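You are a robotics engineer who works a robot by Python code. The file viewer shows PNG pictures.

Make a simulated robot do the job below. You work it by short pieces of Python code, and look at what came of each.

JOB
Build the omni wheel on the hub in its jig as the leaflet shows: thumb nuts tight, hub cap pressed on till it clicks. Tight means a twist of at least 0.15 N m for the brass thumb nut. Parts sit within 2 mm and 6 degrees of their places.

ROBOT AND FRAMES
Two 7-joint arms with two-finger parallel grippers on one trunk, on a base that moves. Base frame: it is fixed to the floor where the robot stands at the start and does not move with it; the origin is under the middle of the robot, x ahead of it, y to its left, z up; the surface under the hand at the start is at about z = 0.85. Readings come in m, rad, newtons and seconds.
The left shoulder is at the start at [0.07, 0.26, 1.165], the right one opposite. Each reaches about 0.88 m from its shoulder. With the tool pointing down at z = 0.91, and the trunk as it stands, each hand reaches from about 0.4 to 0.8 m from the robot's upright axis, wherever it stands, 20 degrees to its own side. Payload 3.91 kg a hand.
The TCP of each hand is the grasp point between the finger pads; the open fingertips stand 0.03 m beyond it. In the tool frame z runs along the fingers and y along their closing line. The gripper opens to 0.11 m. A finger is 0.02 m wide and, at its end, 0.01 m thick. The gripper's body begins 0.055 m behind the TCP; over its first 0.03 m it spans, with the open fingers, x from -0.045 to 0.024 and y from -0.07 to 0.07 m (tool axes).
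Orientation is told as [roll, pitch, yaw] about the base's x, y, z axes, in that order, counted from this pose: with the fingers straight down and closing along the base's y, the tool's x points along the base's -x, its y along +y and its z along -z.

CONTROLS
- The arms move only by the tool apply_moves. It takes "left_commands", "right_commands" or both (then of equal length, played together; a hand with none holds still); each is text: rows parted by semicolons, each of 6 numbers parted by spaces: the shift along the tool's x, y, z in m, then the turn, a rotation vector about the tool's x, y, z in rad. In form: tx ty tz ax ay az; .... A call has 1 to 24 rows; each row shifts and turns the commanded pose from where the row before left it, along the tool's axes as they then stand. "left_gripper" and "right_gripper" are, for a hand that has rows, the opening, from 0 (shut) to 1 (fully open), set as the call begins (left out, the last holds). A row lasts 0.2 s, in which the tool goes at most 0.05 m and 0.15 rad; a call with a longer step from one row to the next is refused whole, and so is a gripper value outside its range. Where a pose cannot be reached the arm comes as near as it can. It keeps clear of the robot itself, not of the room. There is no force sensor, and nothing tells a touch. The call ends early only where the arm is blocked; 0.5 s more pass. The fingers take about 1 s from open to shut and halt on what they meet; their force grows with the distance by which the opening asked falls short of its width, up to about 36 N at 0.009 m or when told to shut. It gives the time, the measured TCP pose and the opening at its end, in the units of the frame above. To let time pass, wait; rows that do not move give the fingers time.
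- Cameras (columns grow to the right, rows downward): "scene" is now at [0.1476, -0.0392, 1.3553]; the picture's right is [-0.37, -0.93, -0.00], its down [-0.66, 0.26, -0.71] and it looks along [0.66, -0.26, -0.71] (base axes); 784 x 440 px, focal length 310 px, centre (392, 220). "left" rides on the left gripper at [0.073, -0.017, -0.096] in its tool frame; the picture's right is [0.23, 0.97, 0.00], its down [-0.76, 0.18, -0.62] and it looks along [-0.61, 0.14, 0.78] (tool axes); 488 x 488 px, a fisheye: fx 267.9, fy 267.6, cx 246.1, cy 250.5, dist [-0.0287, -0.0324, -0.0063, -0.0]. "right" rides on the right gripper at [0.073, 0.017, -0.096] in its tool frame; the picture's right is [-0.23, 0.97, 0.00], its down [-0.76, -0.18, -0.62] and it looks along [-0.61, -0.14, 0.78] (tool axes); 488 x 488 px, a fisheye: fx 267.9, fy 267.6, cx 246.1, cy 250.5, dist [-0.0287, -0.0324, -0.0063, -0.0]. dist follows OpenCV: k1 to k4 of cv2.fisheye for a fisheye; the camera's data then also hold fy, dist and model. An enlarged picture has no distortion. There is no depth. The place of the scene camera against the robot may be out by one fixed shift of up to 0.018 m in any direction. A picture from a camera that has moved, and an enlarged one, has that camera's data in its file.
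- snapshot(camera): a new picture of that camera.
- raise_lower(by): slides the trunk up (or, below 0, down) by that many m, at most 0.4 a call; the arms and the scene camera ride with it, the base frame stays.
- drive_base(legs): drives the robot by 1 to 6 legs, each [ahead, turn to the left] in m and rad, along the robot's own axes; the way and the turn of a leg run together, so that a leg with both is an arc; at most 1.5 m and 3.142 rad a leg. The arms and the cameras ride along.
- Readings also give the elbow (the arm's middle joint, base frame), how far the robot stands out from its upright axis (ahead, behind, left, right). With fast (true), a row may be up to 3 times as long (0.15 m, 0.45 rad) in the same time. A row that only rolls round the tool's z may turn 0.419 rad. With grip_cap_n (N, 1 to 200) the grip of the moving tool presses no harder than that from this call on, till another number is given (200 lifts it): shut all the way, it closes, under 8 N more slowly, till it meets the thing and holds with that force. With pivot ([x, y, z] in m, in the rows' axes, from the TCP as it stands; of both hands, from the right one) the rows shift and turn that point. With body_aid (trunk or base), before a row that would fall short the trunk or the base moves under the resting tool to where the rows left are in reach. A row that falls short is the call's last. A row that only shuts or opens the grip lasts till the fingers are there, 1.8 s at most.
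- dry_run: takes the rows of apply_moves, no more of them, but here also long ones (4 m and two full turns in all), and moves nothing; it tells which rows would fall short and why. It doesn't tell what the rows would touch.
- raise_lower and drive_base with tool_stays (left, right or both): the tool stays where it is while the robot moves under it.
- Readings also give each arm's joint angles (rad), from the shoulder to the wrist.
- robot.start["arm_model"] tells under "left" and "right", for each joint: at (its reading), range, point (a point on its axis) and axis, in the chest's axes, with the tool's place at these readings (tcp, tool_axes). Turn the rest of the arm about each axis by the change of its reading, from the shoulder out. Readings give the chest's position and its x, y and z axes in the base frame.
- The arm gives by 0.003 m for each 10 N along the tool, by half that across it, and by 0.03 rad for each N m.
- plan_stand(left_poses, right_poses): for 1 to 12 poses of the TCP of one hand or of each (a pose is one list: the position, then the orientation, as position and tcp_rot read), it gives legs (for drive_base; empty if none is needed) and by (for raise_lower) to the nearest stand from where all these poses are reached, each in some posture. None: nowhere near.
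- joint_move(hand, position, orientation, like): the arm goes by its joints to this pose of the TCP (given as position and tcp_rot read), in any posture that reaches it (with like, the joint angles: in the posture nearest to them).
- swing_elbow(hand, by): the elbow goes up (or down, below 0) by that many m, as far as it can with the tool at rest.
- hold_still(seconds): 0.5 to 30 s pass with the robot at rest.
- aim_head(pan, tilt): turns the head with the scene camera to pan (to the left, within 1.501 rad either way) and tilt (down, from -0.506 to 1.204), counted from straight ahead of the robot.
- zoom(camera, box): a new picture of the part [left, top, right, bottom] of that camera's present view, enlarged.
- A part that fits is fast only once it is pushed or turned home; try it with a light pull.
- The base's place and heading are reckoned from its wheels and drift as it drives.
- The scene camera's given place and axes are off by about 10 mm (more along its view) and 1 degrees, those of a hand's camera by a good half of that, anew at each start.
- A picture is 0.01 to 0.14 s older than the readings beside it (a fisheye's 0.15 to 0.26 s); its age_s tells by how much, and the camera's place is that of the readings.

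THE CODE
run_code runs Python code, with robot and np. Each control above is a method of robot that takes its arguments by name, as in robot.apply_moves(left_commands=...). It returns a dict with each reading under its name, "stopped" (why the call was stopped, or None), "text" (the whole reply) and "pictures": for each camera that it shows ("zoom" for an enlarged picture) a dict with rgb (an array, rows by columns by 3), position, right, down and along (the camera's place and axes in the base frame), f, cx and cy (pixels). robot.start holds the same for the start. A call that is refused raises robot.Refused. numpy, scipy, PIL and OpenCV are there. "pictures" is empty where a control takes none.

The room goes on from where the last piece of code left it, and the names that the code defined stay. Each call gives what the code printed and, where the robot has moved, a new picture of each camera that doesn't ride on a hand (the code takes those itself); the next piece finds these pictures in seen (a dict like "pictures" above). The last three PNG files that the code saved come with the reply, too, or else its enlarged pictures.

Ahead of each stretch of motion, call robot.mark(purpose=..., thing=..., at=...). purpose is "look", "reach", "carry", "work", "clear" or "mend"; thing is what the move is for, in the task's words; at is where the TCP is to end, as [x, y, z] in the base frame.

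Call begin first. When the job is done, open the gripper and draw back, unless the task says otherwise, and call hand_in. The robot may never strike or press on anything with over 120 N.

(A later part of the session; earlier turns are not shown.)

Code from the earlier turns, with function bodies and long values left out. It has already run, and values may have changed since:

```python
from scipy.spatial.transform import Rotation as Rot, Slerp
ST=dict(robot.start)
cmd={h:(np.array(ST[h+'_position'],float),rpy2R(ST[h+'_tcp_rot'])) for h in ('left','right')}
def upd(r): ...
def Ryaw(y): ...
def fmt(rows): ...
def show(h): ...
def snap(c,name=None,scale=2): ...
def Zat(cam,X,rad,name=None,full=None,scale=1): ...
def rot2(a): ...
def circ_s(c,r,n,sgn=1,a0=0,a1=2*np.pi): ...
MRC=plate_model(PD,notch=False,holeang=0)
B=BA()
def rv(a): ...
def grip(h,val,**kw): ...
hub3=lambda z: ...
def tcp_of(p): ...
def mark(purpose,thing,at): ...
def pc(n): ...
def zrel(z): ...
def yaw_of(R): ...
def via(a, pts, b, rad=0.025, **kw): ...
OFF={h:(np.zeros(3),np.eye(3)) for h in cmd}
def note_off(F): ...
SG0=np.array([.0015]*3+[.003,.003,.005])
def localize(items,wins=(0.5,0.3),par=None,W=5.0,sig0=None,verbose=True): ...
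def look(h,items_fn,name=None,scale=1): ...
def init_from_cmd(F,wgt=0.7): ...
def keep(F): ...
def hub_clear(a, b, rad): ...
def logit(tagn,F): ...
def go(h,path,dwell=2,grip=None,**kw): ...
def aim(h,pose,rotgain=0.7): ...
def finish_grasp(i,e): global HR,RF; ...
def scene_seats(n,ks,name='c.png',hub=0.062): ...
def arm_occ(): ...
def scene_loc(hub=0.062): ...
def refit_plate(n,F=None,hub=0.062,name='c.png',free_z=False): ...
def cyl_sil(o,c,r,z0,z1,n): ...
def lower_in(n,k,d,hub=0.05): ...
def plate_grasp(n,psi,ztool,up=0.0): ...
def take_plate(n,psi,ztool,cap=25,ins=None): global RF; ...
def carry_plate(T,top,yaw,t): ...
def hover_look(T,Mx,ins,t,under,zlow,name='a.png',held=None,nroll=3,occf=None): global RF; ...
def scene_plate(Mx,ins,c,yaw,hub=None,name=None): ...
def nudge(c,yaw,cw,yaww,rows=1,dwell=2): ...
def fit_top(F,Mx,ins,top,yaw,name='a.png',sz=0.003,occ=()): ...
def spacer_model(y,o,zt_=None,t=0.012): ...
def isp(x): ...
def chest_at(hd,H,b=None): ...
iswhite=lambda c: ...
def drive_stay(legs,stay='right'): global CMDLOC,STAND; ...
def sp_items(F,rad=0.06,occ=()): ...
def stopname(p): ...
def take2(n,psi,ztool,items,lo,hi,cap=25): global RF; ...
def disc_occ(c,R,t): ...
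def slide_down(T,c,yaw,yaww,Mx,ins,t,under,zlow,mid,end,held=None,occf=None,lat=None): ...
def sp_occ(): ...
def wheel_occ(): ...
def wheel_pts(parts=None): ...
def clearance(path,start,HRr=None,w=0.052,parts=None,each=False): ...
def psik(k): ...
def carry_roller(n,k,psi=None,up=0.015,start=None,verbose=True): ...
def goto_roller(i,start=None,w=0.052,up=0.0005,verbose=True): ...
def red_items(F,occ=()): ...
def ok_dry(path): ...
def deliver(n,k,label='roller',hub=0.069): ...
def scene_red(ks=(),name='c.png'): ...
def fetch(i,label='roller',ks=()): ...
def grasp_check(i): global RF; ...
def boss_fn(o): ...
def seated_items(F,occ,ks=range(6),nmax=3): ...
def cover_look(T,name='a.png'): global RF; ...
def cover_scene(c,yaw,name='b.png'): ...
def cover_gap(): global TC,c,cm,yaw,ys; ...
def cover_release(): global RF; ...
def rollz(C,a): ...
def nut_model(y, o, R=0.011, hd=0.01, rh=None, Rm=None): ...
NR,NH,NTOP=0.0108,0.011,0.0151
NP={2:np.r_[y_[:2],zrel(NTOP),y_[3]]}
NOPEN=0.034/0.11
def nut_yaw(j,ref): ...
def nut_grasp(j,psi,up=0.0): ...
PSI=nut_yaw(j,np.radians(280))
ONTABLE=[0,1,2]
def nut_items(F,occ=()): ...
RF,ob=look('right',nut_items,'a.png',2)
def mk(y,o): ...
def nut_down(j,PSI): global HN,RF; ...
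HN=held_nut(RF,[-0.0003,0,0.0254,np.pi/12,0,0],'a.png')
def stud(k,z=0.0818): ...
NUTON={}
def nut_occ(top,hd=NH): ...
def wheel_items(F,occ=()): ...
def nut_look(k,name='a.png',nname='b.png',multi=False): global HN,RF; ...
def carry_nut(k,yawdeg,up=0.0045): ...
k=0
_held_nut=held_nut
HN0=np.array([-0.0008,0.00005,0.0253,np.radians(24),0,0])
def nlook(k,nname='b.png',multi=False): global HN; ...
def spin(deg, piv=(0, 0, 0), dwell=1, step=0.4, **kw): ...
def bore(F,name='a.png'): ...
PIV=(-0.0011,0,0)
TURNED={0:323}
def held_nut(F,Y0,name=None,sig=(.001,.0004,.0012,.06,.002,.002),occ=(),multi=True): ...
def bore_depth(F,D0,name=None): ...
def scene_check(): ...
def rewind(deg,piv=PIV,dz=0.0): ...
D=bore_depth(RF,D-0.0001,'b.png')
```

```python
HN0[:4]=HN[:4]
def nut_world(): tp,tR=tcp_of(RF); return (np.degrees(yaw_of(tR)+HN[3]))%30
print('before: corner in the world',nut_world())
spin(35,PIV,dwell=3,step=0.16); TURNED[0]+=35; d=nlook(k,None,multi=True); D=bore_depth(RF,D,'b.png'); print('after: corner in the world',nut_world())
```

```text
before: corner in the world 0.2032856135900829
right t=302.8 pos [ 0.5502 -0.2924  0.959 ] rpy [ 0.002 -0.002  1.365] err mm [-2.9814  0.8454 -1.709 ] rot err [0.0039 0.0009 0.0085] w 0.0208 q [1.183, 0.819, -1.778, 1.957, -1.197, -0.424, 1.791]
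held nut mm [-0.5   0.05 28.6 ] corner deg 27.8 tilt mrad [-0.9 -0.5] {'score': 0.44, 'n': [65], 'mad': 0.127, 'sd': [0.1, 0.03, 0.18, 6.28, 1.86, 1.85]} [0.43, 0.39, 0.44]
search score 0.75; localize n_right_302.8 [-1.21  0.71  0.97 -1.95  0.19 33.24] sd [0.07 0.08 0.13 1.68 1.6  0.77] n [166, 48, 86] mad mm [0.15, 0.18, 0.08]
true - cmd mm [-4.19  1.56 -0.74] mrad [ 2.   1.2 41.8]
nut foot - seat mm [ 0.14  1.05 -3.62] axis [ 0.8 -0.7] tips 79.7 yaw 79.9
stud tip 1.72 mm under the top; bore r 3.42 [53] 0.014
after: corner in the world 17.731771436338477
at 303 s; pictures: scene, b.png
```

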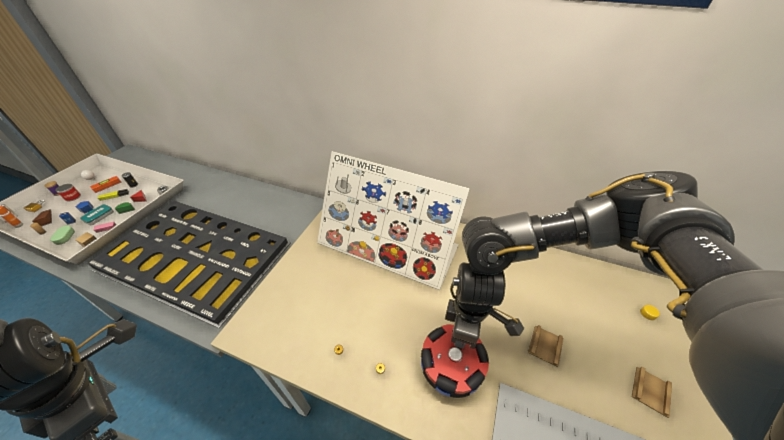

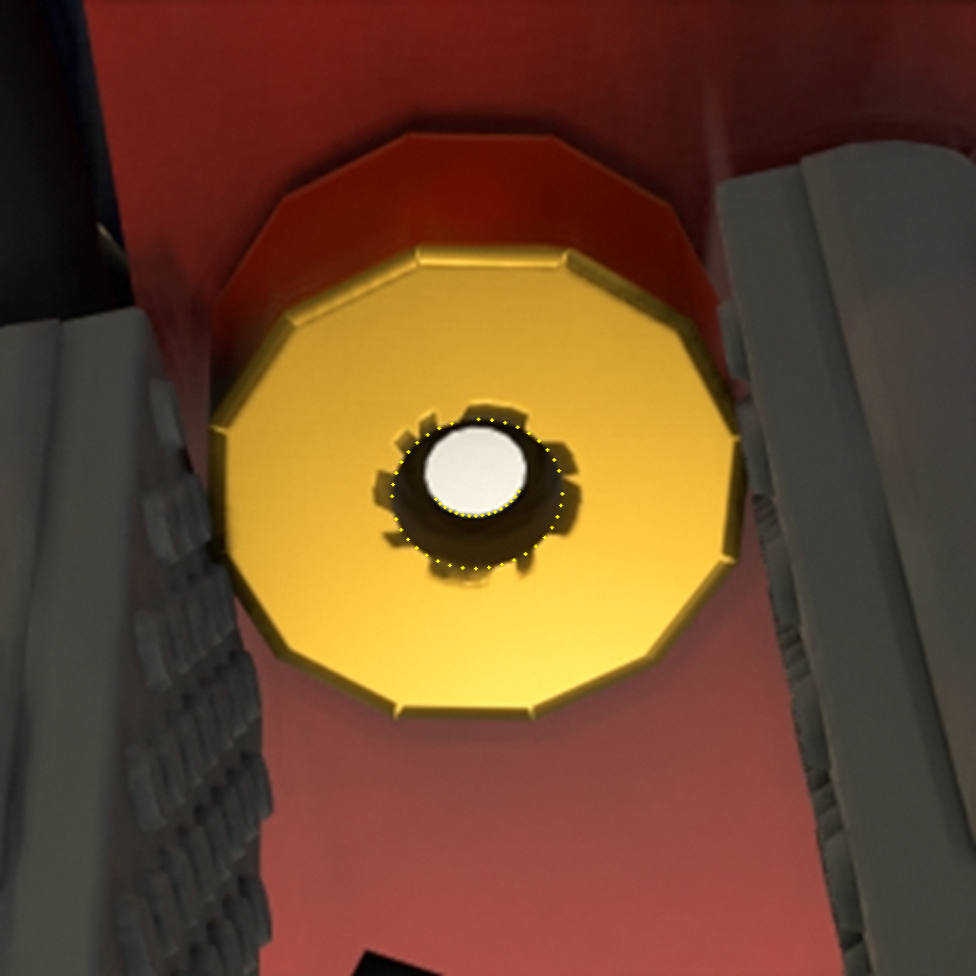

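```python
HN0[3]=HN[3]; HN0[:3]=[-0.0003,0,0.026]
grip('right',0,grip_cap_n=36)
spin(36,PIV,dwell=3,step=0.16); TURNED[0]+=36; d=nlook(k,None,multi=True); D=bore_depth(RF,D,'b.png'); print('after: corner in the world',nut_world())
yh,yc=scene_check()
```

```text
right t=303.4 pos [ 0.5502 -0.2924  0.959 ] rpy [ 0.003 -0.002  1.364] err mm [-2.9814  0.8454 -1.709 ] rot err [0.0042 0.0019 0.0075] w 0.0205 q [1.183, 0.819, -1.778, 1.957, -1.197, -0.424, 1.792]
right t=305.1 pos [ 0.5497 -0.2929  0.959 ] rpy [ 0.    -0.001  0.738] err mm [-2.8968  0.0023 -1.7088] rot err [ 0.0022 -0.0014  0.0099] w 0.0193 q [1.161, 0.82, -1.74, 1.96, -1.227, -0.433, 2.421]
held nut mm [-0.29  0.06 26.03] corner deg 27.6 tilt mrad [-0.6  1.3] {'score': 0.56, 'n': [56], 'mad': 0.063, 'sd': [0.09, 0.03, 0.16, 5.73, 1.91, 1.81]} [0.56, 0.47, 0.44]
search score 0.87; localize n_right_305.1 [-1.13  0.28  1.35 -1.   -2.35 33.96] sd [0.09 0.09 0.15 2.   1.98 1.02] n [202, 75, 86] mad mm [0.21, 0.15, 0.1]
true - cmd mm [-4.03  0.28 -0.36] mrad [ 1.2 -3.7 43.8]
nut foot - seat mm [ 0.02 -0.19 -0.67] axis [-2.5  1.6] tips 80.1 yaw 44.1
stud tip 1.79 mm under the top; bore r 3.36 [56] 0.016
after: corner in the world 11.653960595264607
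hub moved [ -0.26  -0.12 -36.8 ] [97]
cover moved [ -0.21  -0.09 -33.82] [138]
at 305 s; pictures: scene, b.png
```

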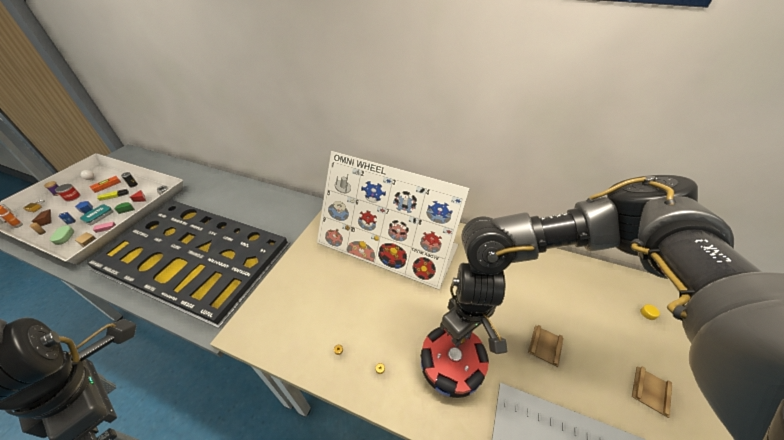

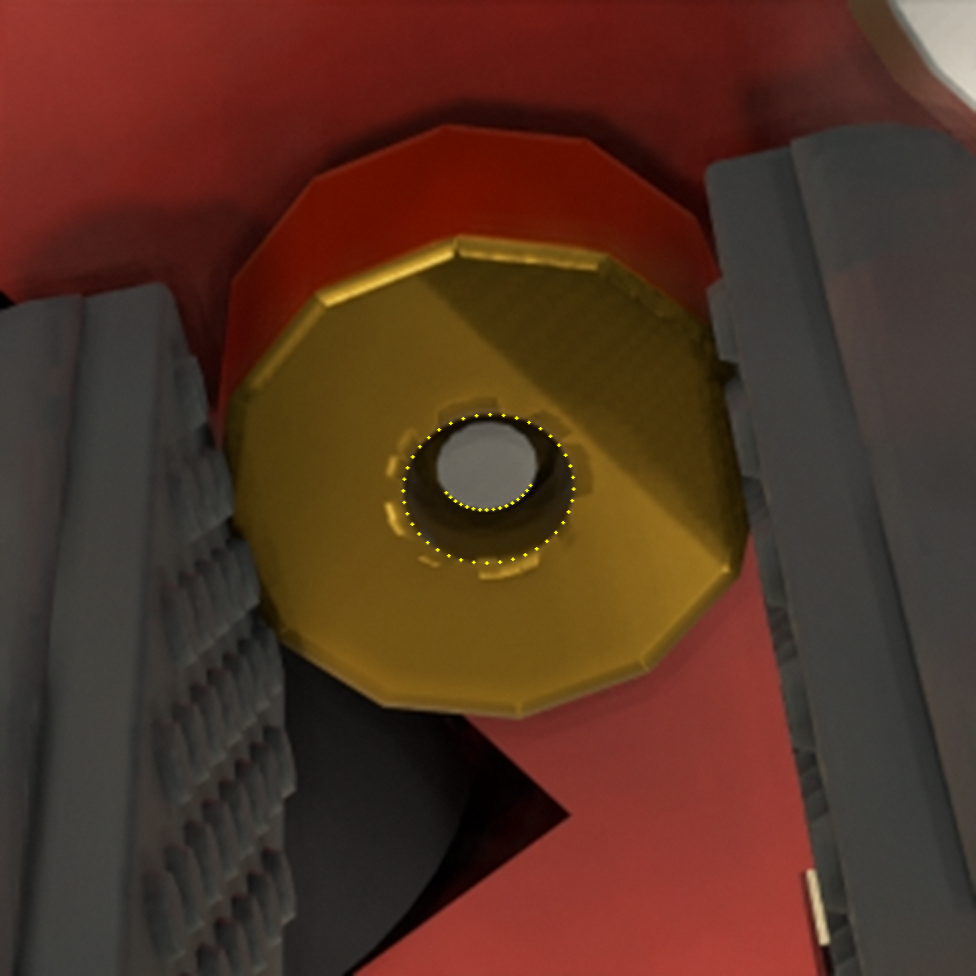

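```python
B.v['hub'][:]=yh; B.v['wrc'][:]=yc; HN0[3]=HN[3]
spin(16,PIV,dwell=3,step=0.1); TURNED[0]+=16; d=nlook(k,None,multi=True); D=bore_depth(RF,D,'b.png'); print('after: corner in the world',nut_world())
yh,yc=scene_check()
```

```text
right t=306.6 pos [ 0.5507 -0.2922  0.9589] rpy [0.   0.   0.46] err mm [-1.7256  0.4442 -1.8085] rot err [ 0.0016 -0.0006  0.0111] w 0.0202 q [1.141, 0.82, -1.709, 1.955, -1.248, -0.438, 2.695]
held nut mm [ 1.07  0.04 25.8 ] corner deg 37.7 tilt mrad [0.2 0.4] {'score': 0.46, 'n': [62], 'mad': 0.113, 'sd': [0.1, 0.03, 0.17, 6.25, 1.9, 1.83]} [0.43, 0.46, 0.39]
search score 0.79; localize n_right_306.6 [-1.49 -0.98  1.09 -2.91 -1.57  0.52] sd [0.08 0.09 0.16 2.03 2.05 0.83] n [167, 80, 100] mad mm [0.25, 0.14, 0.08]
true - cmd mm [-3.22 -0.53 -0.72] mrad [-1.4 -2.2 11.6]
nut foot - seat mm [ 0.12 -0.14 -0.79] axis [-1.2  2.9] tips 79.7 yaw 26.2
stud tip 1.78 mm under the top; bore r 3.35 [55] 0.014
after: corner in the world 3.9484908674795633
hub moved [ 0.02 -0.1  -1.42] [112]
cover moved [-0.   -0.06 -1.08] [109]
at 307 s; pictures: scene, b.png
```

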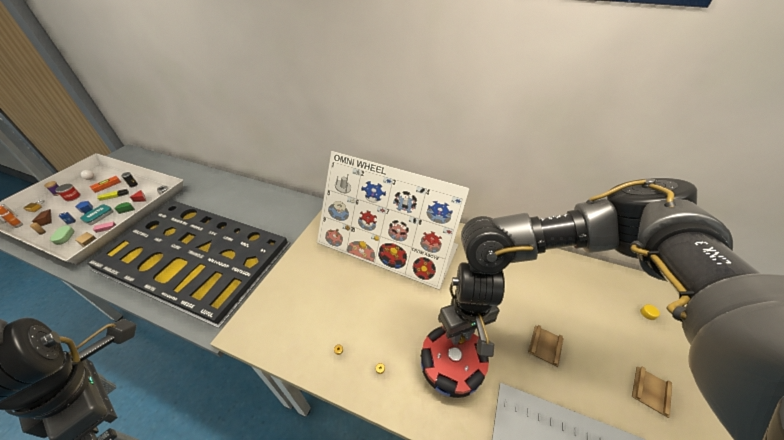

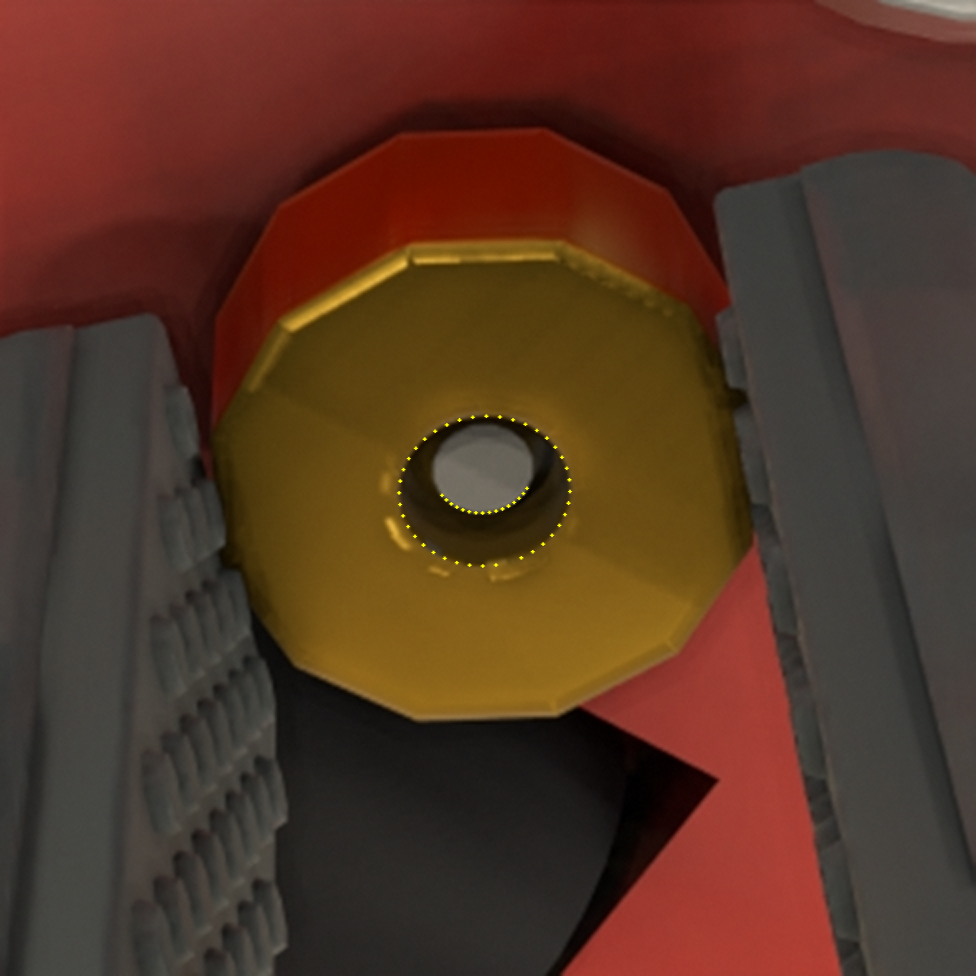

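```python
B.v['hub'][:]=yh; B.v['wrc'][:]=yc; print('hub angle deg',np.degrees(yh[2]+0.267))
NUTON[0]=stud(0,0.0838)
_wheel_pts=wheel_pts
def wheel_pts(parts=None):
    P=[_wheel_pts(parts),MRC[0][:-62:2]@rot2(B.v['wrc'][2]).T+pc('wrc')]
    for t in NUTON.values():
        for dz in(0,0.005,0.01): P.append(circ_s(t-[0,0,dz],0.011,16)[0])
        P.append(circ_s(t,0.005,8)[0])
    return np.vstack(P)
def leave_nut_to(j,ref):
    global PSI,RF
    PSI=nut_yaw(j,np.radians(ref)); c,C=cmd['right']; g=aim('right',nut_grasp(j,PSI,0.014))
    mark('clear','brass thumb nut',c+[0,0,0.02]); grip('right',NOPEN)
    y0=yaw_of(C)%(2*np.pi); tot=(PSI-y0)
    # the turn may exceed half a turn, so the heading is laid on the rows by hand
    for n in range(10,60):
        base=via((c,C),[np.r_[c[:2],c[2]+0.026],np.r_[g[0][:2],c[2]+0.024]],(g[0],C),rad=0.015,n=n); n=len(base)
        u=np.clip((np.arange(n+1)/n-0.1)/0.82,0,1)
        if np.abs(np.diff(u)).max()*abs(tot)<0.146: break
    tilt=Rot.from_matrix(g[1]@(rot2(tot)@C).T).as_rotvec()
    path=[(p,rv(tilt*u[i+1])@rot2(tot*u[i+1])@C) for i,(p,R) in enumerate(base)]
    print(n,np.degrees(tot),clearance(path,(c,C),None,0.034,each=True)); return path
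j=1
# first wind back most of the way with quick rolls, once the fingers are clear of the nut
print(np.degrees(nut_yaw(j,np.radians(250))))
```

```text
hub angle deg -3.656857499554232
264.39455187600305
at 307 s; pictures: none, as the robot has not moved
```

```python
NZ=0.0232
def turning(a,pts,b,tot,rad=0.018,r0=0.1,r1=0.92):
    # a path whose heading changes by tot (any size), anticlockwise if > 0
    c,C=a
    for n in range(8,70):
        base=via(a,pts,(b[0],C),rad=rad,n=n,ease=0.5); n=len(base); u=np.clip((np.arange(n+1)/n-r0)/(r1-r0),0,1)
        if np.abs(np.diff(u)).max()*abs(tot)<0.147: break
    tilt=Rot.from_matrix(b[1]@(rot2(tot)@C).T).as_rotvec()
    return [(p,rv(tilt*u[i+1])@rot2(tot*u[i+1])@C) for i,(p,R) in enumerate(base)]
def goto_nut(j,ref):
    global PSI
    PSI=nut_yaw(j,np.radians(ref)); c,C=cmd['right']; g=aim('right',nut_grasp(j,PSI,0.014))
    path=turning((c,C),[np.r_[c[:2],c[2]+0.026],np.r_[g[0][:2],c[2]+0.02]],g,PSI-yaw_of(C)%(2*np.pi))
    print(len(path),np.degrees(PSI),[float(x) for x in clearance(path,(c,C),None,0.034,each=True)]); return path
j=1; path=goto_nut(j,170)
if len(path)<=22 and ok_dry(path):
    mark('clear','brass thumb nut',cmd['right'][0]+[0,0,0.02]); grip('right',NOPEN)
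    mark('reach','brass thumb nut',nut_grasp(j,PSI)[0]); go('right',path,2)
    RF,ob=look('right',nut_items,'a.png',1); keep(RF); tp,tR=tcp_of(RF); print('nut in tool',(NP[j][:3]-tp)@tR*1000)
    Zat('scene',hub3(zrel(0.075)),0.06,'b.png',scale=2)
```

```text
22 174.39455187600296 [5.2, 7.1, 12.5, 17.1, 20.5, 21.6, 22.7, 22.8, 25.5, 29.1, 31.8, 39.2, 49.1, 59.8, 68.4, 67.1, 62.4, 58.2, 56.7, 56.6, 56.7, 56.7]
right t=307.6 pos [ 0.5495 -0.2925  0.9597] rpy [0.    0.    0.458] err mm [-2.9264  0.1477 -1.0085] rot err [ 0.0016 -0.0006  0.0091] w 0.0342 q [1.138, 0.819, -1.71, 1.957, -1.246, -0.443, 2.698]
right t=312.5 pos [ 0.4907 -0.1173  0.9028] rpy [0.002 0.001 3.046] err mm [-4.5031 -0.0361  0.362 ] rot err [-0.0005  0.0001  0.0067] w 0.0342 q [1.265, 0.23, -2.086, 1.625, -1.002, -0.326, 0.405]
search score 0.44; localize n_right_312.5 [-3.18 -0.58  0.21  1.67  0.83 -0.97] sd [0.15 0.06 0.17 1.66 2.48 0.87] n [80, 79] mad mm [0.09, 0.08]
true - cmd mm [-7.69 -0.61  0.57] mrad [1.1 0.9 5.7]
nut in tool [ 1.2666 -1.2002 37.6276]
at 313 s; pictures: scene, a.png, b.png
```

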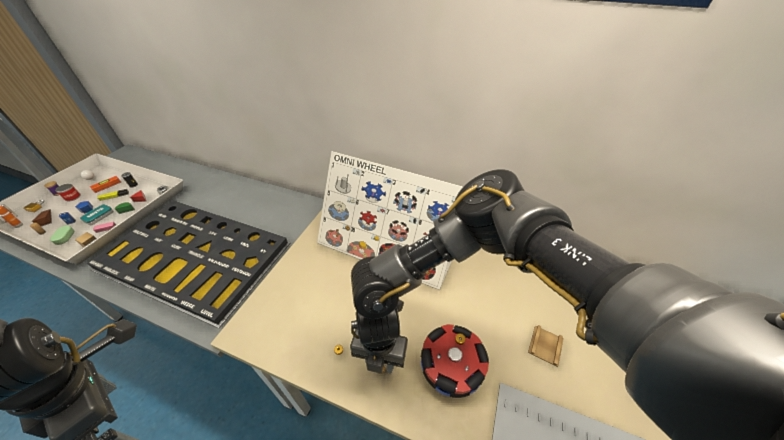

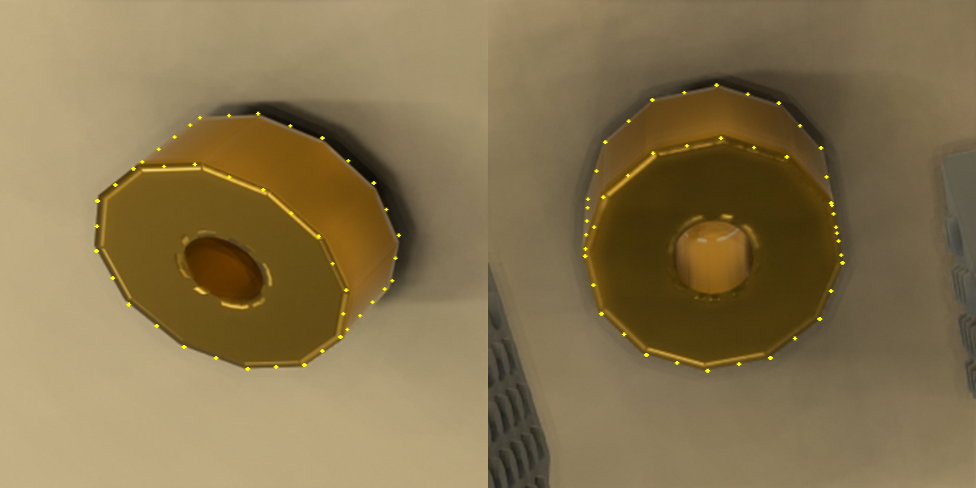

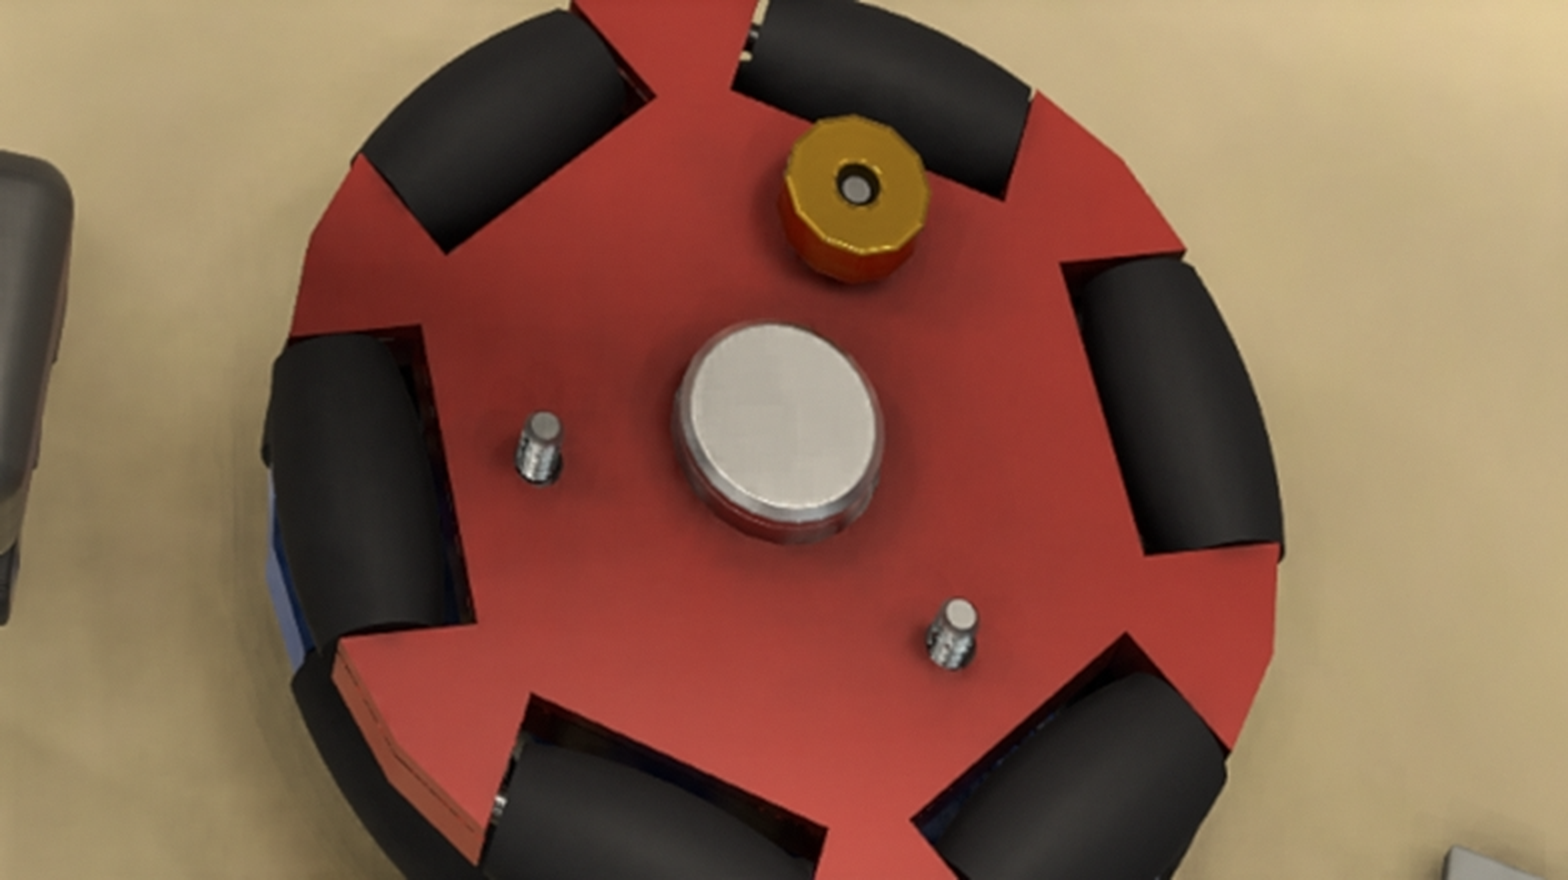

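```python
def nut_down(j,PSI):
    global RF,HN,HN0
    tp,tR=tcp_of(RF); d=nut_grasp(j,PSI)[0]-tp; c,C=cmd['right']
    go('right',[(c+d*[1,1,0.6],C),(c+d,C)],2)
    for it in range(2):
        RF,ob=look('right',nut_items); keep(RF); tp,tR=tcp_of(RF); e=(NP[j][:3]-tp)@tR; print('nut in tool',e*1000)
        if 0.0212<e[2]<0.0257 and abs(e[0])<0.0022 and abs(e[1])<0.003: break
        if it==1: return False
        d=(nut_grasp(j,PSI)[0]-tp)*0.8; c,C=cmd['right']; go('right',[(c+d,C)],2)
    grip('right',0,grip_cap_n=20); w=ST['right_grip_width']
    RF=snap('right'); init_from_cmd(RF); HN=held_nut(RF,[e[0],0,e[2],np.pi/12,0,0],'c.png',sig=(.0007,.0004,.0004,.06,.002,.002)); HN0=HN.copy()
    ok=0.018<w<0.0225
    if ok: ONTABLE.remove(j)
    return ok
def carry_nut(k,yawdeg,up=0.0035):
    R=Ryaw(np.radians(yawdeg)); want=(stud(k)+[0,0,up+NTOP]-R@HN[:3],R); g=aim('right',want); c,C=cmd['right']; zc=g[0][2]+0.014
    return turning((c,C),[np.r_[c[:2],zc-0.004],np.r_[g[0][:2],zc]],g,np.radians(yawdeg)-yaw_of(C)%(2*np.pi),rad=0.02,r0=0.06,r1=0.92)
ok=nut_down(j,PSI); print(ok)
if ok:
    k=2; path=carry_nut(k,354); print(len(path))
    if ok_dry(path):
        mark('carry','brass thumb nut',stud(k,0.0696)+[0,0,NTOP+HN[2]]); go('right',path,3)
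        def held_nut(F,Y0,name=None,sig=(.001,.0004,.0006,.06,.002,.002),occ=(),multi=True):
            Y0=np.array(Y0,float); Y0[4:]=0; return _held_nut(F,Y0,name,sig,occ,multi)
        HN=HN0.copy(); d=nut_look(k,'a.png','b.png',multi=True)
```

```text
right t=313.4 pos [ 0.4916 -0.1161  0.8877] rpy [0.002 0.001 3.044] err mm [-4.9779  0.1087 -0.3098] rot err [-0.0005  0.0001  0.0047] w 0.0342 q [1.237, 0.22, -2.094, 1.571, -0.976, -0.326, 0.367]
search score 0.59; localize n_right_313.4 [-2.05 -0.65  0.49  0.88  0.96 -1.46] sd [0.13 0.04 0.16 1.64 2.42 0.98] n [80, 78] mad mm [0.09, 0.09]
true - cmd mm [-7.03 -0.54  0.18] mrad [0.3 1.  3.3]
nut in tool [-0.6479  0.1103 22.8045]
right t=314.7 pos [ 0.492  -0.1156  0.8874] rpy [0.004 0.001 3.044] err mm [-4.5765  0.6075 -0.6098] rot err [-0.0025  0.0003  0.0047] w 0.021 q [1.237, 0.218, -2.094, 1.567, -0.976, -0.323, 0.365]
held nut mm [-0.68  0.05 22.25] corner deg 13.9 tilt mrad [0.4 0.9] {'score': 0.54, 'n': [71], 'mad': 0.034, 'sd': [0.08, 0.03, 0.14, 5.59, 1.89, 1.8]} [0.58, 0.4, 0.46]
True
25
right t=320.7 pos [ 0.4869 -0.305   0.9723] rpy [-0.001 -0.003 -0.103] err mm [-3.3823  0.0119 -1.0904] rot err [ 0.0019 -0.0048  0.0051] w 0.021 q [1.382, 0.737, -2.161, 2.197, -1.033, -0.518, -2.749]
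held nut mm [-0.48  0.08 21.97] corner deg 14.0 tilt mrad [-0.3 -0.3] {'score': 0.52, 'n': [70], 'mad': 0.045, 'sd': [0.09, 0.03, 0.15, 5.79, 1.9, 1.83]} [0.52, 0.42, 0.43]
search score 0.90; localize n_right_320.7 [-1.54 -1.03 -0.08  1.62  1.65 -3.59] sd [0.09 0.09 0.14 1.51 1.64 0.86] n [130, 16, 36] mad mm [0.11, 0.13, 0.1]
true - cmd mm [-4.92 -1.02 -1.17] mrad [ 3.5 -3.2  1.5]
nut foot - seat mm [-1.   -0.32 15.27] axis [-1.5  0.1] tips 91.9 yaw 353.7
at 321 s; pictures: scene, c.png, b.png, a.png
```

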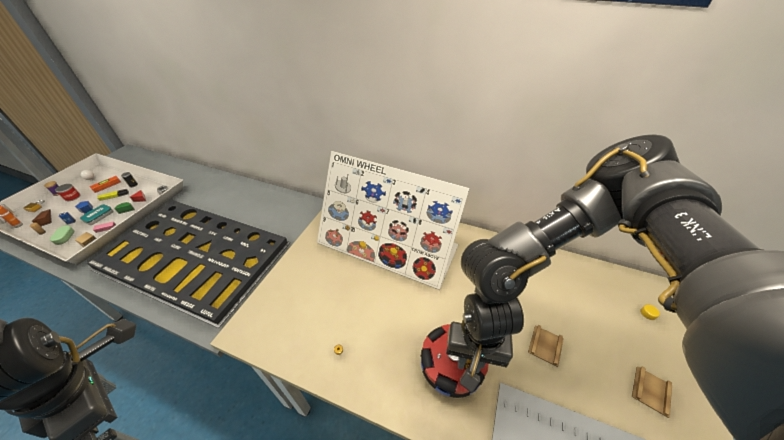

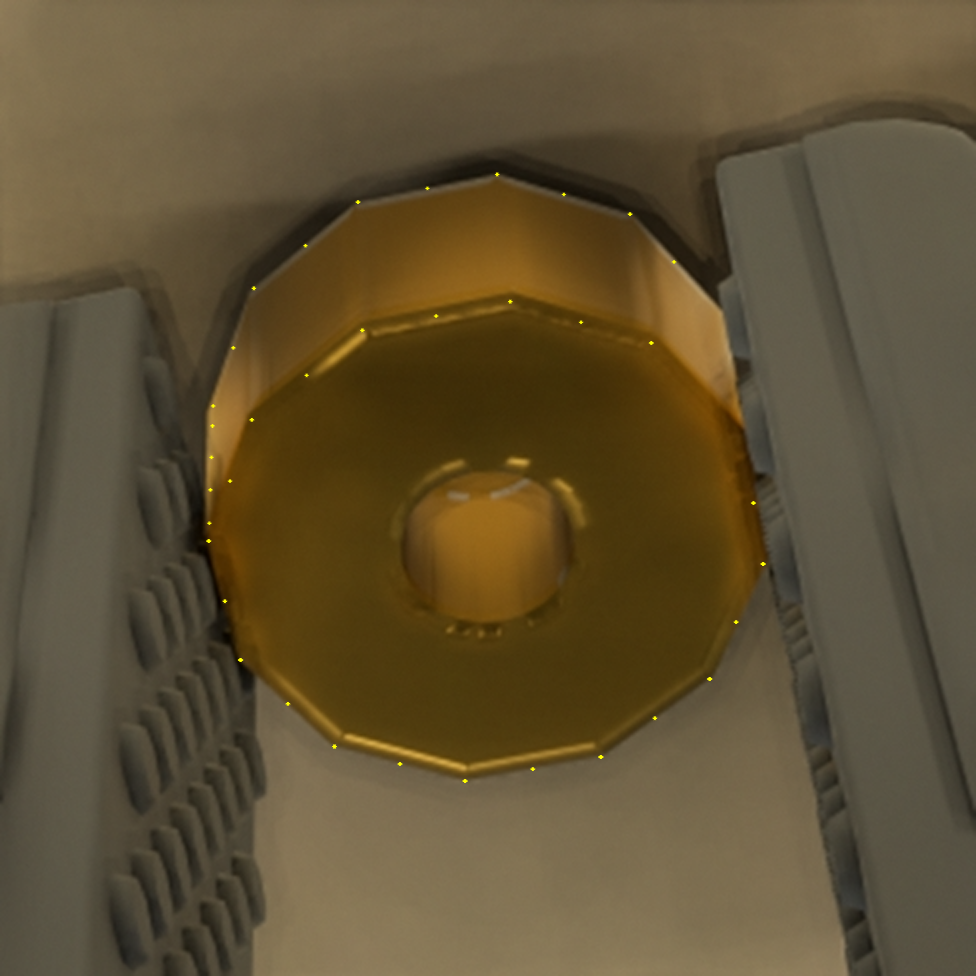

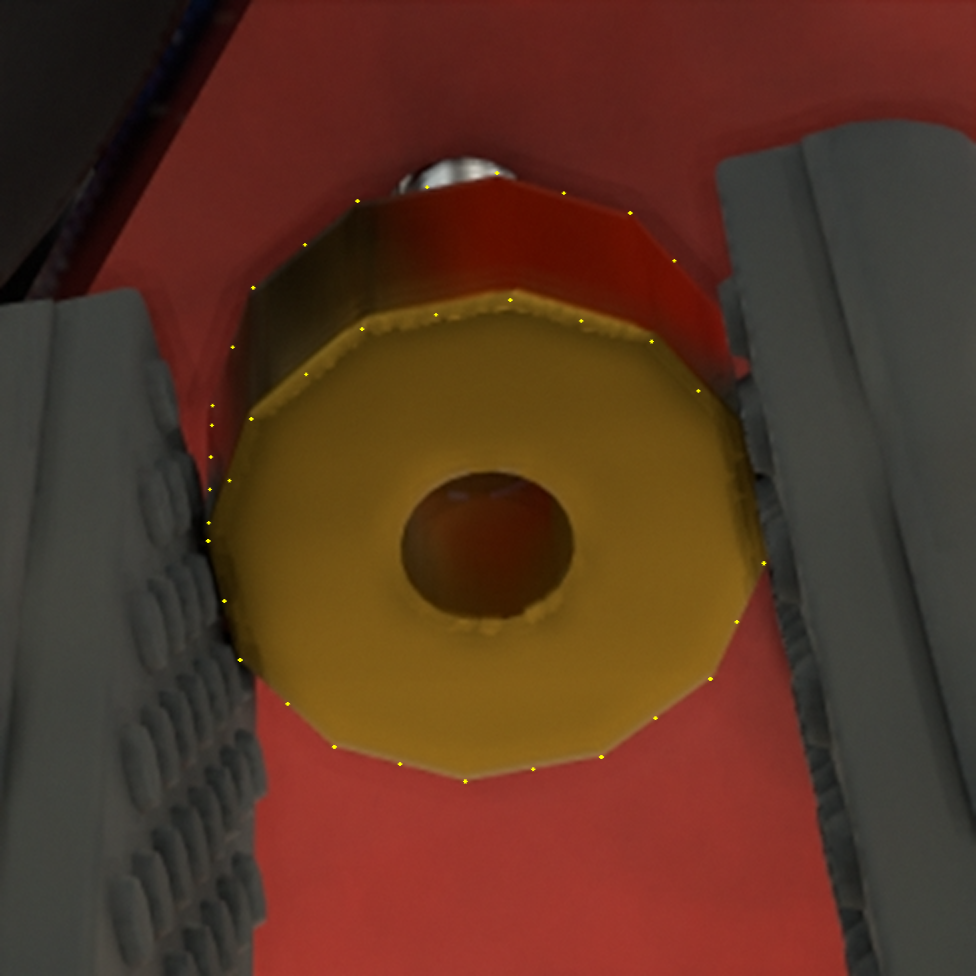

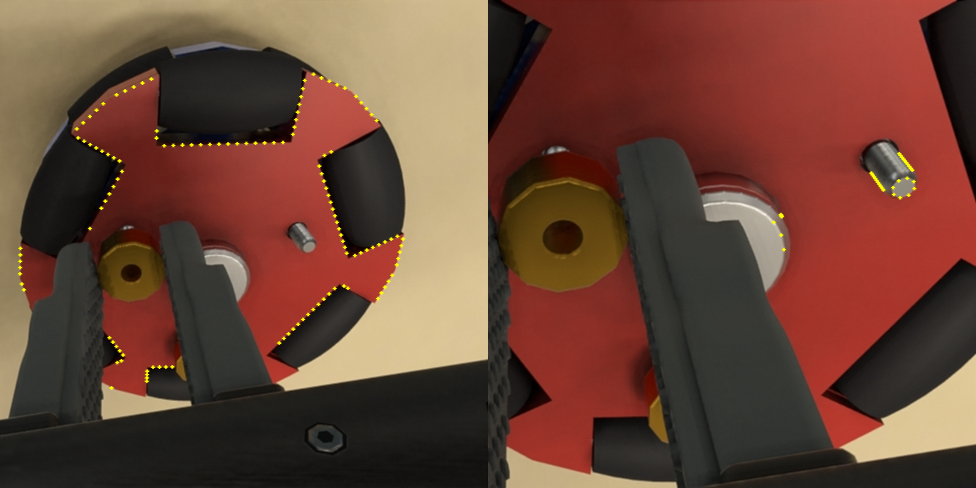

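```python
def nut_on(k,d):
    keep(RF); p_,C=cmd['right']; lat=np.r_[-d[:2],0]; z0=OFF['right'][0][2]
    go('right',[(p_+lat+[0,0,0.0138-d[2]],C),(p_+lat+[0,0,0.011-d[2]],C),(p_+lat+[0,0,0.0075-d[2]],C)],2); d=nlook(k,None)
    if d[2]>0.0108: print('not on'); return d,False
    p_,C=cmd['right']; lat=np.r_[-d[:2],0]*0.5; lag=OFF['right'][0][2]; dz=0.0037-d[2]+lag-0.0028
    go('right',[(p_+lat+[0,0,dz*0.6],C),(p_+lat+[0,0,dz],C)],2); d=nlook(k,'b.png'); return d,0.0028<d[2]<0.0048
d,ok=nut_on(k,d); print(ok)
```

```text
right t=321.8 pos [ 0.4892 -0.3053  0.9658] rpy [-0.001 -0.001 -0.103] err mm [-2.0848 -0.6181  0.1755] rot err [ 0.0021 -0.0028  0.0051] w 0.021 q [1.363, 0.737, -2.159, 2.169, -1.016, -0.518, -2.78]
held nut mm [-0.6   0.09 22.13] corner deg 13.6 tilt mrad [-0.   0.5] {'score': 0.5, 'n': [69], 'mad': 0.044, 'sd': [0.09, 0.03, 0.14, 5.76, 1.91, 1.84]} [0.5]
search score 0.92; localize n_right_321.8 [-2.51 -0.51 -1.33  1.38  1.97 -3.62] sd [0.08 0.08 0.13 1.47 1.59 0.88] n [122, 16, 36] mad mm [0.1, 0.12, 0.08]
true - cmd mm [-4.59 -1.12 -1.16] mrad [ 3.5 -0.9  1.5]
nut foot - seat mm [ 0.35 -0.11  7.35] axis [ 1.6 -0.3] tips 84.2 yaw 353.7
right t=322.7 pos [ 0.4896 -0.3045  0.9605] rpy [-0.004 -0.004 -0.103] err mm [-1.5073  0.1271  2.4809] rot err [-0.0012 -0.0055  0.0051] w 0.021 q [1.349, 0.731, -2.159, 2.155, -1.011, -0.529, -2.786]
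held nut mm [-1.04  0.01 21.84] corner deg 14.5 tilt mrad [ 0.4 -0.1] {'score': 0.46, 'n': [77], 'mad': 0.093, 'sd': [0.1, 0.03, 0.16, 6.09, 1.9, 1.87]} [0.47]
search score 0.93; localize n_right_322.7 [-3.54 -1.2  -0.79  2.34  1.06 -4.98] sd [0.08 0.08 0.13 1.61 1.67 0.9 ] n [115, 14, 35] mad mm [0.11, 0.1, 0.1]
true - cmd mm [-5.05 -1.06  1.69] mrad [ 1.1 -4.4  0.2]
nut foot - seat mm [ 0.29 -0.2   2.88] axis [-2.6  1.7] tips 79.4 yaw 353.6
True
at 323 s; pictures: scene, b.png
```

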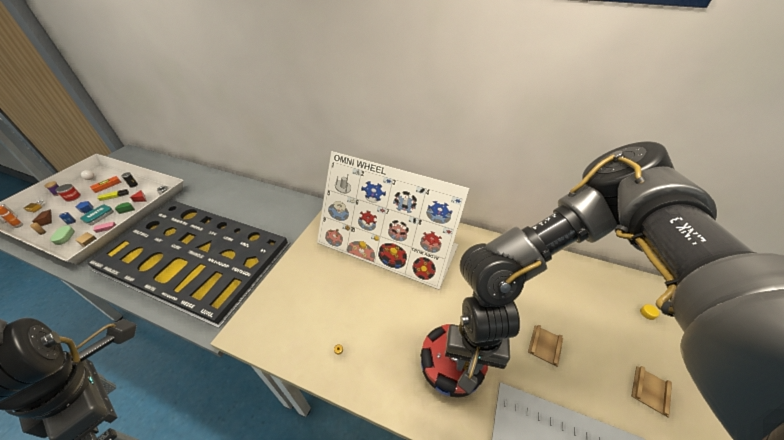

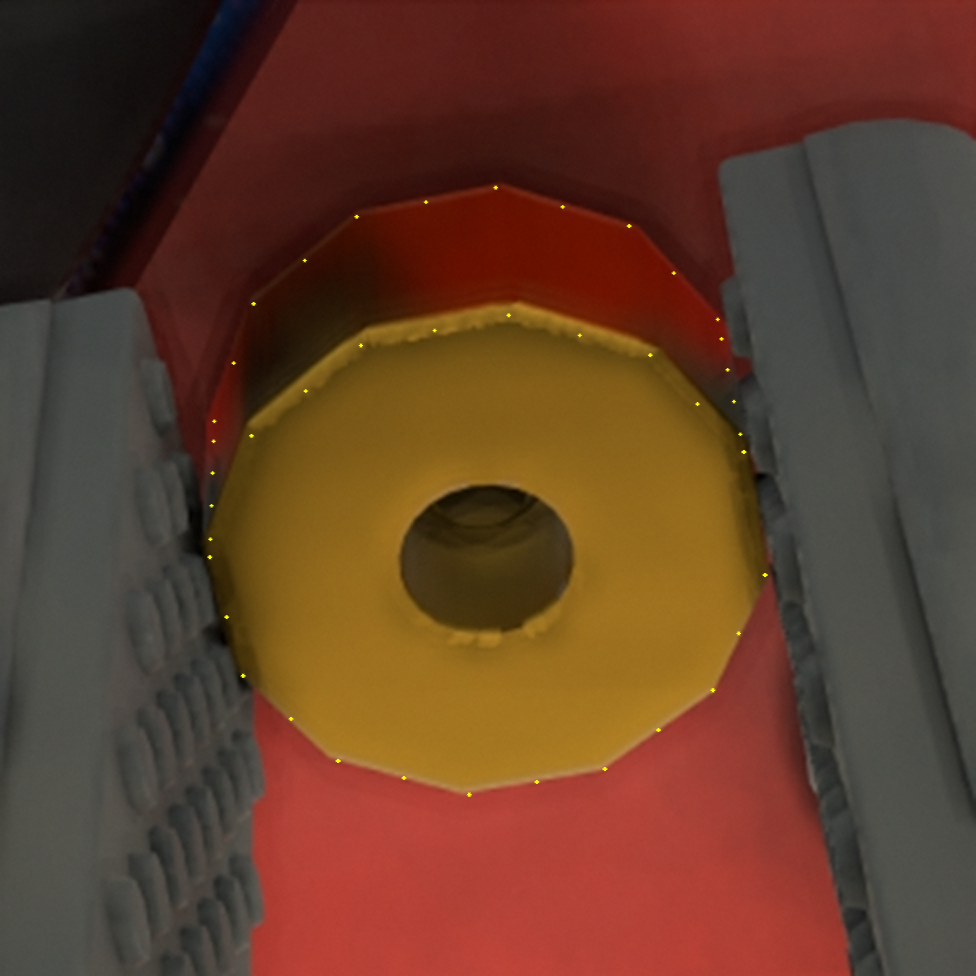

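```python
def stroke(deg,piv,dz=0.0,dwell=2,step=0.40):
    a=np.radians(deg); pre=[[0,0,0,0,0,0.14],[0,0,-dz/2,0,0,0.14],[0,0,-dz/2,0,0,0.14]] if dz else []
    rest=a-0.14*len(pre); n=int(np.ceil(rest/step+0.9)); w=np.ones(n); w[0]=0.7 if dz else 0.55; w[-1]=0.55; piv=np.array(piv,float)
    rows=pre+[[0,0,0,0,0,rest*x/w.sum()] for x in w]+[[0]*6]*dwell
    r=robot.apply_moves(right_commands=fmt(np.array(rows)),pivot=[float(x) for x in piv]); upd(r); p,C=cmd['right']; Q=C@rv(np.array([0,0,a])); cmd['right']=(p+C@piv-Q@piv+C@[0,0,-dz],Q)
    if r['stopped'] or 'short' in r['text']: print(r['text'])
    show('right'); return not r['stopped']
def rewind(deg,piv,dz=0.0,cap=20):
    grip('right',0.029/0.11)
    a=np.radians(-deg); pre=[[0,0,-dz,0,0,-0.1]] if dz else []; rest=a+0.1*len(pre); n=int(np.ceil(abs(rest)/0.40+0.9)); w=np.ones(n); w[0]=w[-1]=0.55; piv=np.array(piv,float)
    rows=pre+[[0,0,0,0,0,rest*x/w.sum()] for x in w]
    r=robot.apply_moves(right_commands=fmt(np.array(rows)),pivot=[float(x) for x in piv]); upd(r); p,C=cmd['right']; Q=C@rv(np.array([0,0,a])); cmd['right']=(p+C@piv-Q@piv+C@[0,0,-dz],Q)
    if r['stopped'] or 'short' in r['text']: print(r['text'])
    grip('right',0,grip_cap_n=cap)
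def nut_state(k,Dexp,name=None):
    # pose of the nut in the hand, of the hand over the wheel, and the stud tip's depth
    global RF,HN,HN0
    RF=snap('right'); init_from_cmd(RF); tp,tR=tcp_of(RF)
    ob=localize(wheel_items(RF,nut_occ(stud(k,0.0818+Dexp))),verbose=False,sig0=np.array(SG0)*[1,1,1,1,1,3]); note_off(RF); tp,tR=tcp_of(RF)
    top=(stud(k,0.0820+Dexp)-tp)@tR; HN=held_nut(RF,np.r_[top,HN[3],0,0],None,sig=(.001,.0004,.0005,.06,.002,.002)); D=bore_depth(RF,Dexp,name); tips=tp[2]-0.03-zrel(0)
    print('tips %.1f yaw %.1f corner in the world %.1f'%(tips*1000,np.degrees(yaw_of(tR))%360,np.degrees(yaw_of(tR)+HN[3])%30)); return D,tips
SW=322; PIV=(-0.0012,0,0)
mark('work','brass thumb nut',cmd['right'][0])
stroke(SW,PIV,dz=0.002,dwell=3); TURNED[k]=SW; D,tips=nut_state(k,0.00495,'a.png')
print('cmd level of the tips',(cmd['right'][0][2]-0.03-zrel(0))*1000)
```

```text
right t=326.8 pos [ 0.4895 -0.3058  0.9595] rpy [0.003 0.004 0.562] err mm [-1.786  -0.4165 -0.5212] rot err [0.0036 0.003  0.0069] w 0.021 q [1.18, 0.801, -1.89, 2.145, -1.187, -0.546, 2.787]
true - cmd mm [-4.83 -0.68 -1.72] mrad [  1.2   3.6 -11.8]
held nut mm [-0.46  0.12 20.45] corner deg 14.5 tilt mrad [-0.8  0.3] {'score': 0.52, 'n': [65], 'mad': 0.071, 'sd': [0.09, 0.03, 0.14, 6.14, 1.92, 1.83]} [0.52, 0.41, 0.44]
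stud tip 5.02 mm under the top; bore r 3.34 [56] 0.02
tips 78.0 yaw 31.0 corner in the world 15.5
cmd level of the tips 79.73655870978291
at 327 s; pictures: scene, a.png
```

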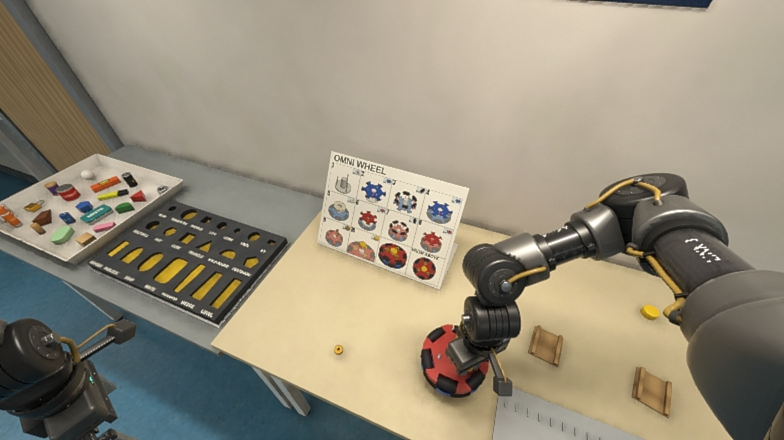

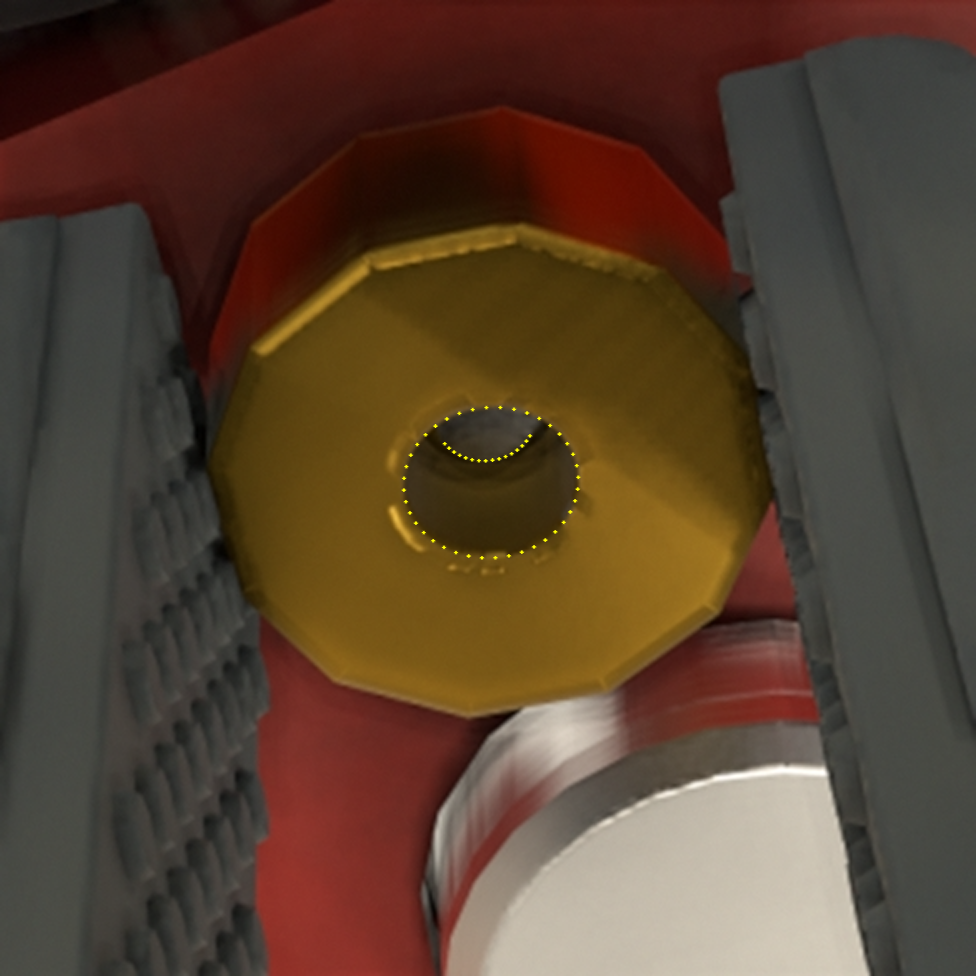

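```python
def run_down(k,D,tips,dz0,piv):
    dz=dz0
    while D-SW/360*0.001>0.00205:
        rewind(SW,piv,dz)
        ok=stroke(SW,piv,dwell=2); TURNED[k]+=SW; D0=D; D,tips=nut_state(k,D-SW/360*0.001,'a.png')
        if not ok or abs(D0-D-SW/360*0.001)>0.00035: print('unexpected advance'); return D,tips,False
        dz=0.001 if tips<0.0784 else 0.0
    return D,tips,True
D,tips,ok=run_down(k,D,tips,0.002,PIV); print(D,tips,ok,TURNED)
```

```text
right t=327.4 pos [ 0.4901 -0.3065  0.9599] rpy [0.003 0.002 0.562] err mm [-1.1881 -1.1183 -0.1212] rot err [0.0047 0.0013 0.0069] w 0.0291 q [1.182, 0.803, -1.89, 2.147, -1.189, -0.545, 2.789]
right t=332.0 pos [ 0.4886 -0.3057  0.9617] rpy [ 0.    -0.001 -0.096] err mm [-2.5188 -1.0826 -0.3191] rot err [ 0.0031 -0.0029  0.0121] w 0.0211 q [1.342, 0.74, -2.15, 2.155, -1.011, -0.529, -2.803]
right t=335.5 pos [ 0.4884 -0.3056  0.961 ] rpy [-0.001  0.006  0.562] err mm [-2.8894 -0.2196 -1.0212] rot err [-0.0008  0.0026  0.0069] w 0.021 q [1.178, 0.799, -1.883, 2.143, -1.199, -0.541, 2.796]
true - cmd mm [-4.93 -0.63 -1.92] mrad [-2.1  2.  19.8]
held nut mm [-0.77  0.07 23.73] corner deg 15.0 tilt mrad [ 0.2 -0.5] {'score': 0.56, 'n': [80], 'mad': 0.046, 'sd': [0.09, 0.02, 0.15, 5.46, 1.86, 1.85]} [0.56, 0.47, 0.46]
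stud tip 4.13 mm under the top; bore r 3.36 [55] 0.024
tips 79.8 yaw 32.8 corner in the world 17.7
right t=336.3 pos [ 0.4888 -0.3054  0.9614] rpy [-0.005 -0.002  0.562] err mm [-2.4888 -0.0207 -0.6212] rot err [-0.     -0.0063  0.0069] w 0.0289 q [1.18, 0.798, -1.885, 2.152, -1.204, -0.552, 2.806]
right t=340.8 pos [ 0.4891 -0.3054  0.961 ] rpy [ 0.     0.    -0.096] err mm [-2.0179 -0.784  -1.0191] rot err [ 0.0032 -0.0019  0.0121] w 0.0197 q [1.346, 0.74, -2.149, 2.159, -1.016, -0.525, -2.8]
right t=344.3 pos [ 0.4879 -0.3048  0.9612] rpy [0.001 0.    0.561] err mm [-3.387   0.5819 -0.8212] rot err [ 0.004  -0.0014  0.0059] w 0.0197 q [1.176, 0.803, -1.883, 2.147, -1.192, -0.55, 2.793]
true - cmd mm [-4.44 -0.38 -2.22] mrad [ 2.3  0.1 31.2]
held nut mm [ 0.11  0.07 23.76] corner deg 25.1 tilt mrad [-0.9  0.6] {'score': 0.6, 'n': [57], 'mad': 0.069, 'sd': [0.09, 0.03, 0.15, 6.0, 1.88, 1.82]} [0.45, 0.61, 0.45]
stud tip 3.19 mm under the top; bore r 3.36 [53] 0.028
tips 79.5 yaw 33.4 corner in the world 28.6
right t=345.1 pos [ 0.488  -0.3067  0.9607] rpy [0.003 0.    0.561] err mm [-3.2926 -1.3184 -1.3212] rot err [ 0.0057 -0.0004  0.0059] w 0.0288 q [1.18, 0.803, -1.883, 2.152, -1.196, -0.548, 2.8]
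right t=349.6 pos [ 0.4886 -0.3056  0.9599] rpy [-0.001  0.002 -0.095] err mm [-2.5185 -0.9826 -2.1191] rot err [0.0024 0.0002 0.0131] w 0.0196 q [1.34, 0.742, -2.145, 2.15, -1.012, -0.52, -2.808]
right t=353.7 pos [ 0.4888 -0.3061  0.9594] rpy [-0.001  0.005  0.56 ] err mm [-2.4908 -0.7207 -2.6212] rot err [-0.0003  0.0018  0.0049] w 0.0196 q [1.164, 0.801, -1.864, 2.145, -1.211, -0.548, 2.796]
true - cmd mm [-4.51 -0.39 -2.43] mrad [ -0.8   1.7 -10.1]
held nut mm [-0.17  0.04 24.63] corner deg 35.3 tilt mrad [ 0.1 -0.1] {'score': 0.58, 'n': [58], 'mad': 0.058, 'sd': [0.09, 0.03, 0.15, 5.58, 1.88, 1.79]} [0.47, 0.58, 0.47]
stud tip 2.30 mm under the top; bore r 3.36 [56] 0.02
tips 79.3 yaw 31.1 corner in the world 6.4
0.002304892625994657 0.07930790257562848 True {0: 1589, 2: 1288}
at 354 s; pictures: scene, a.png
```

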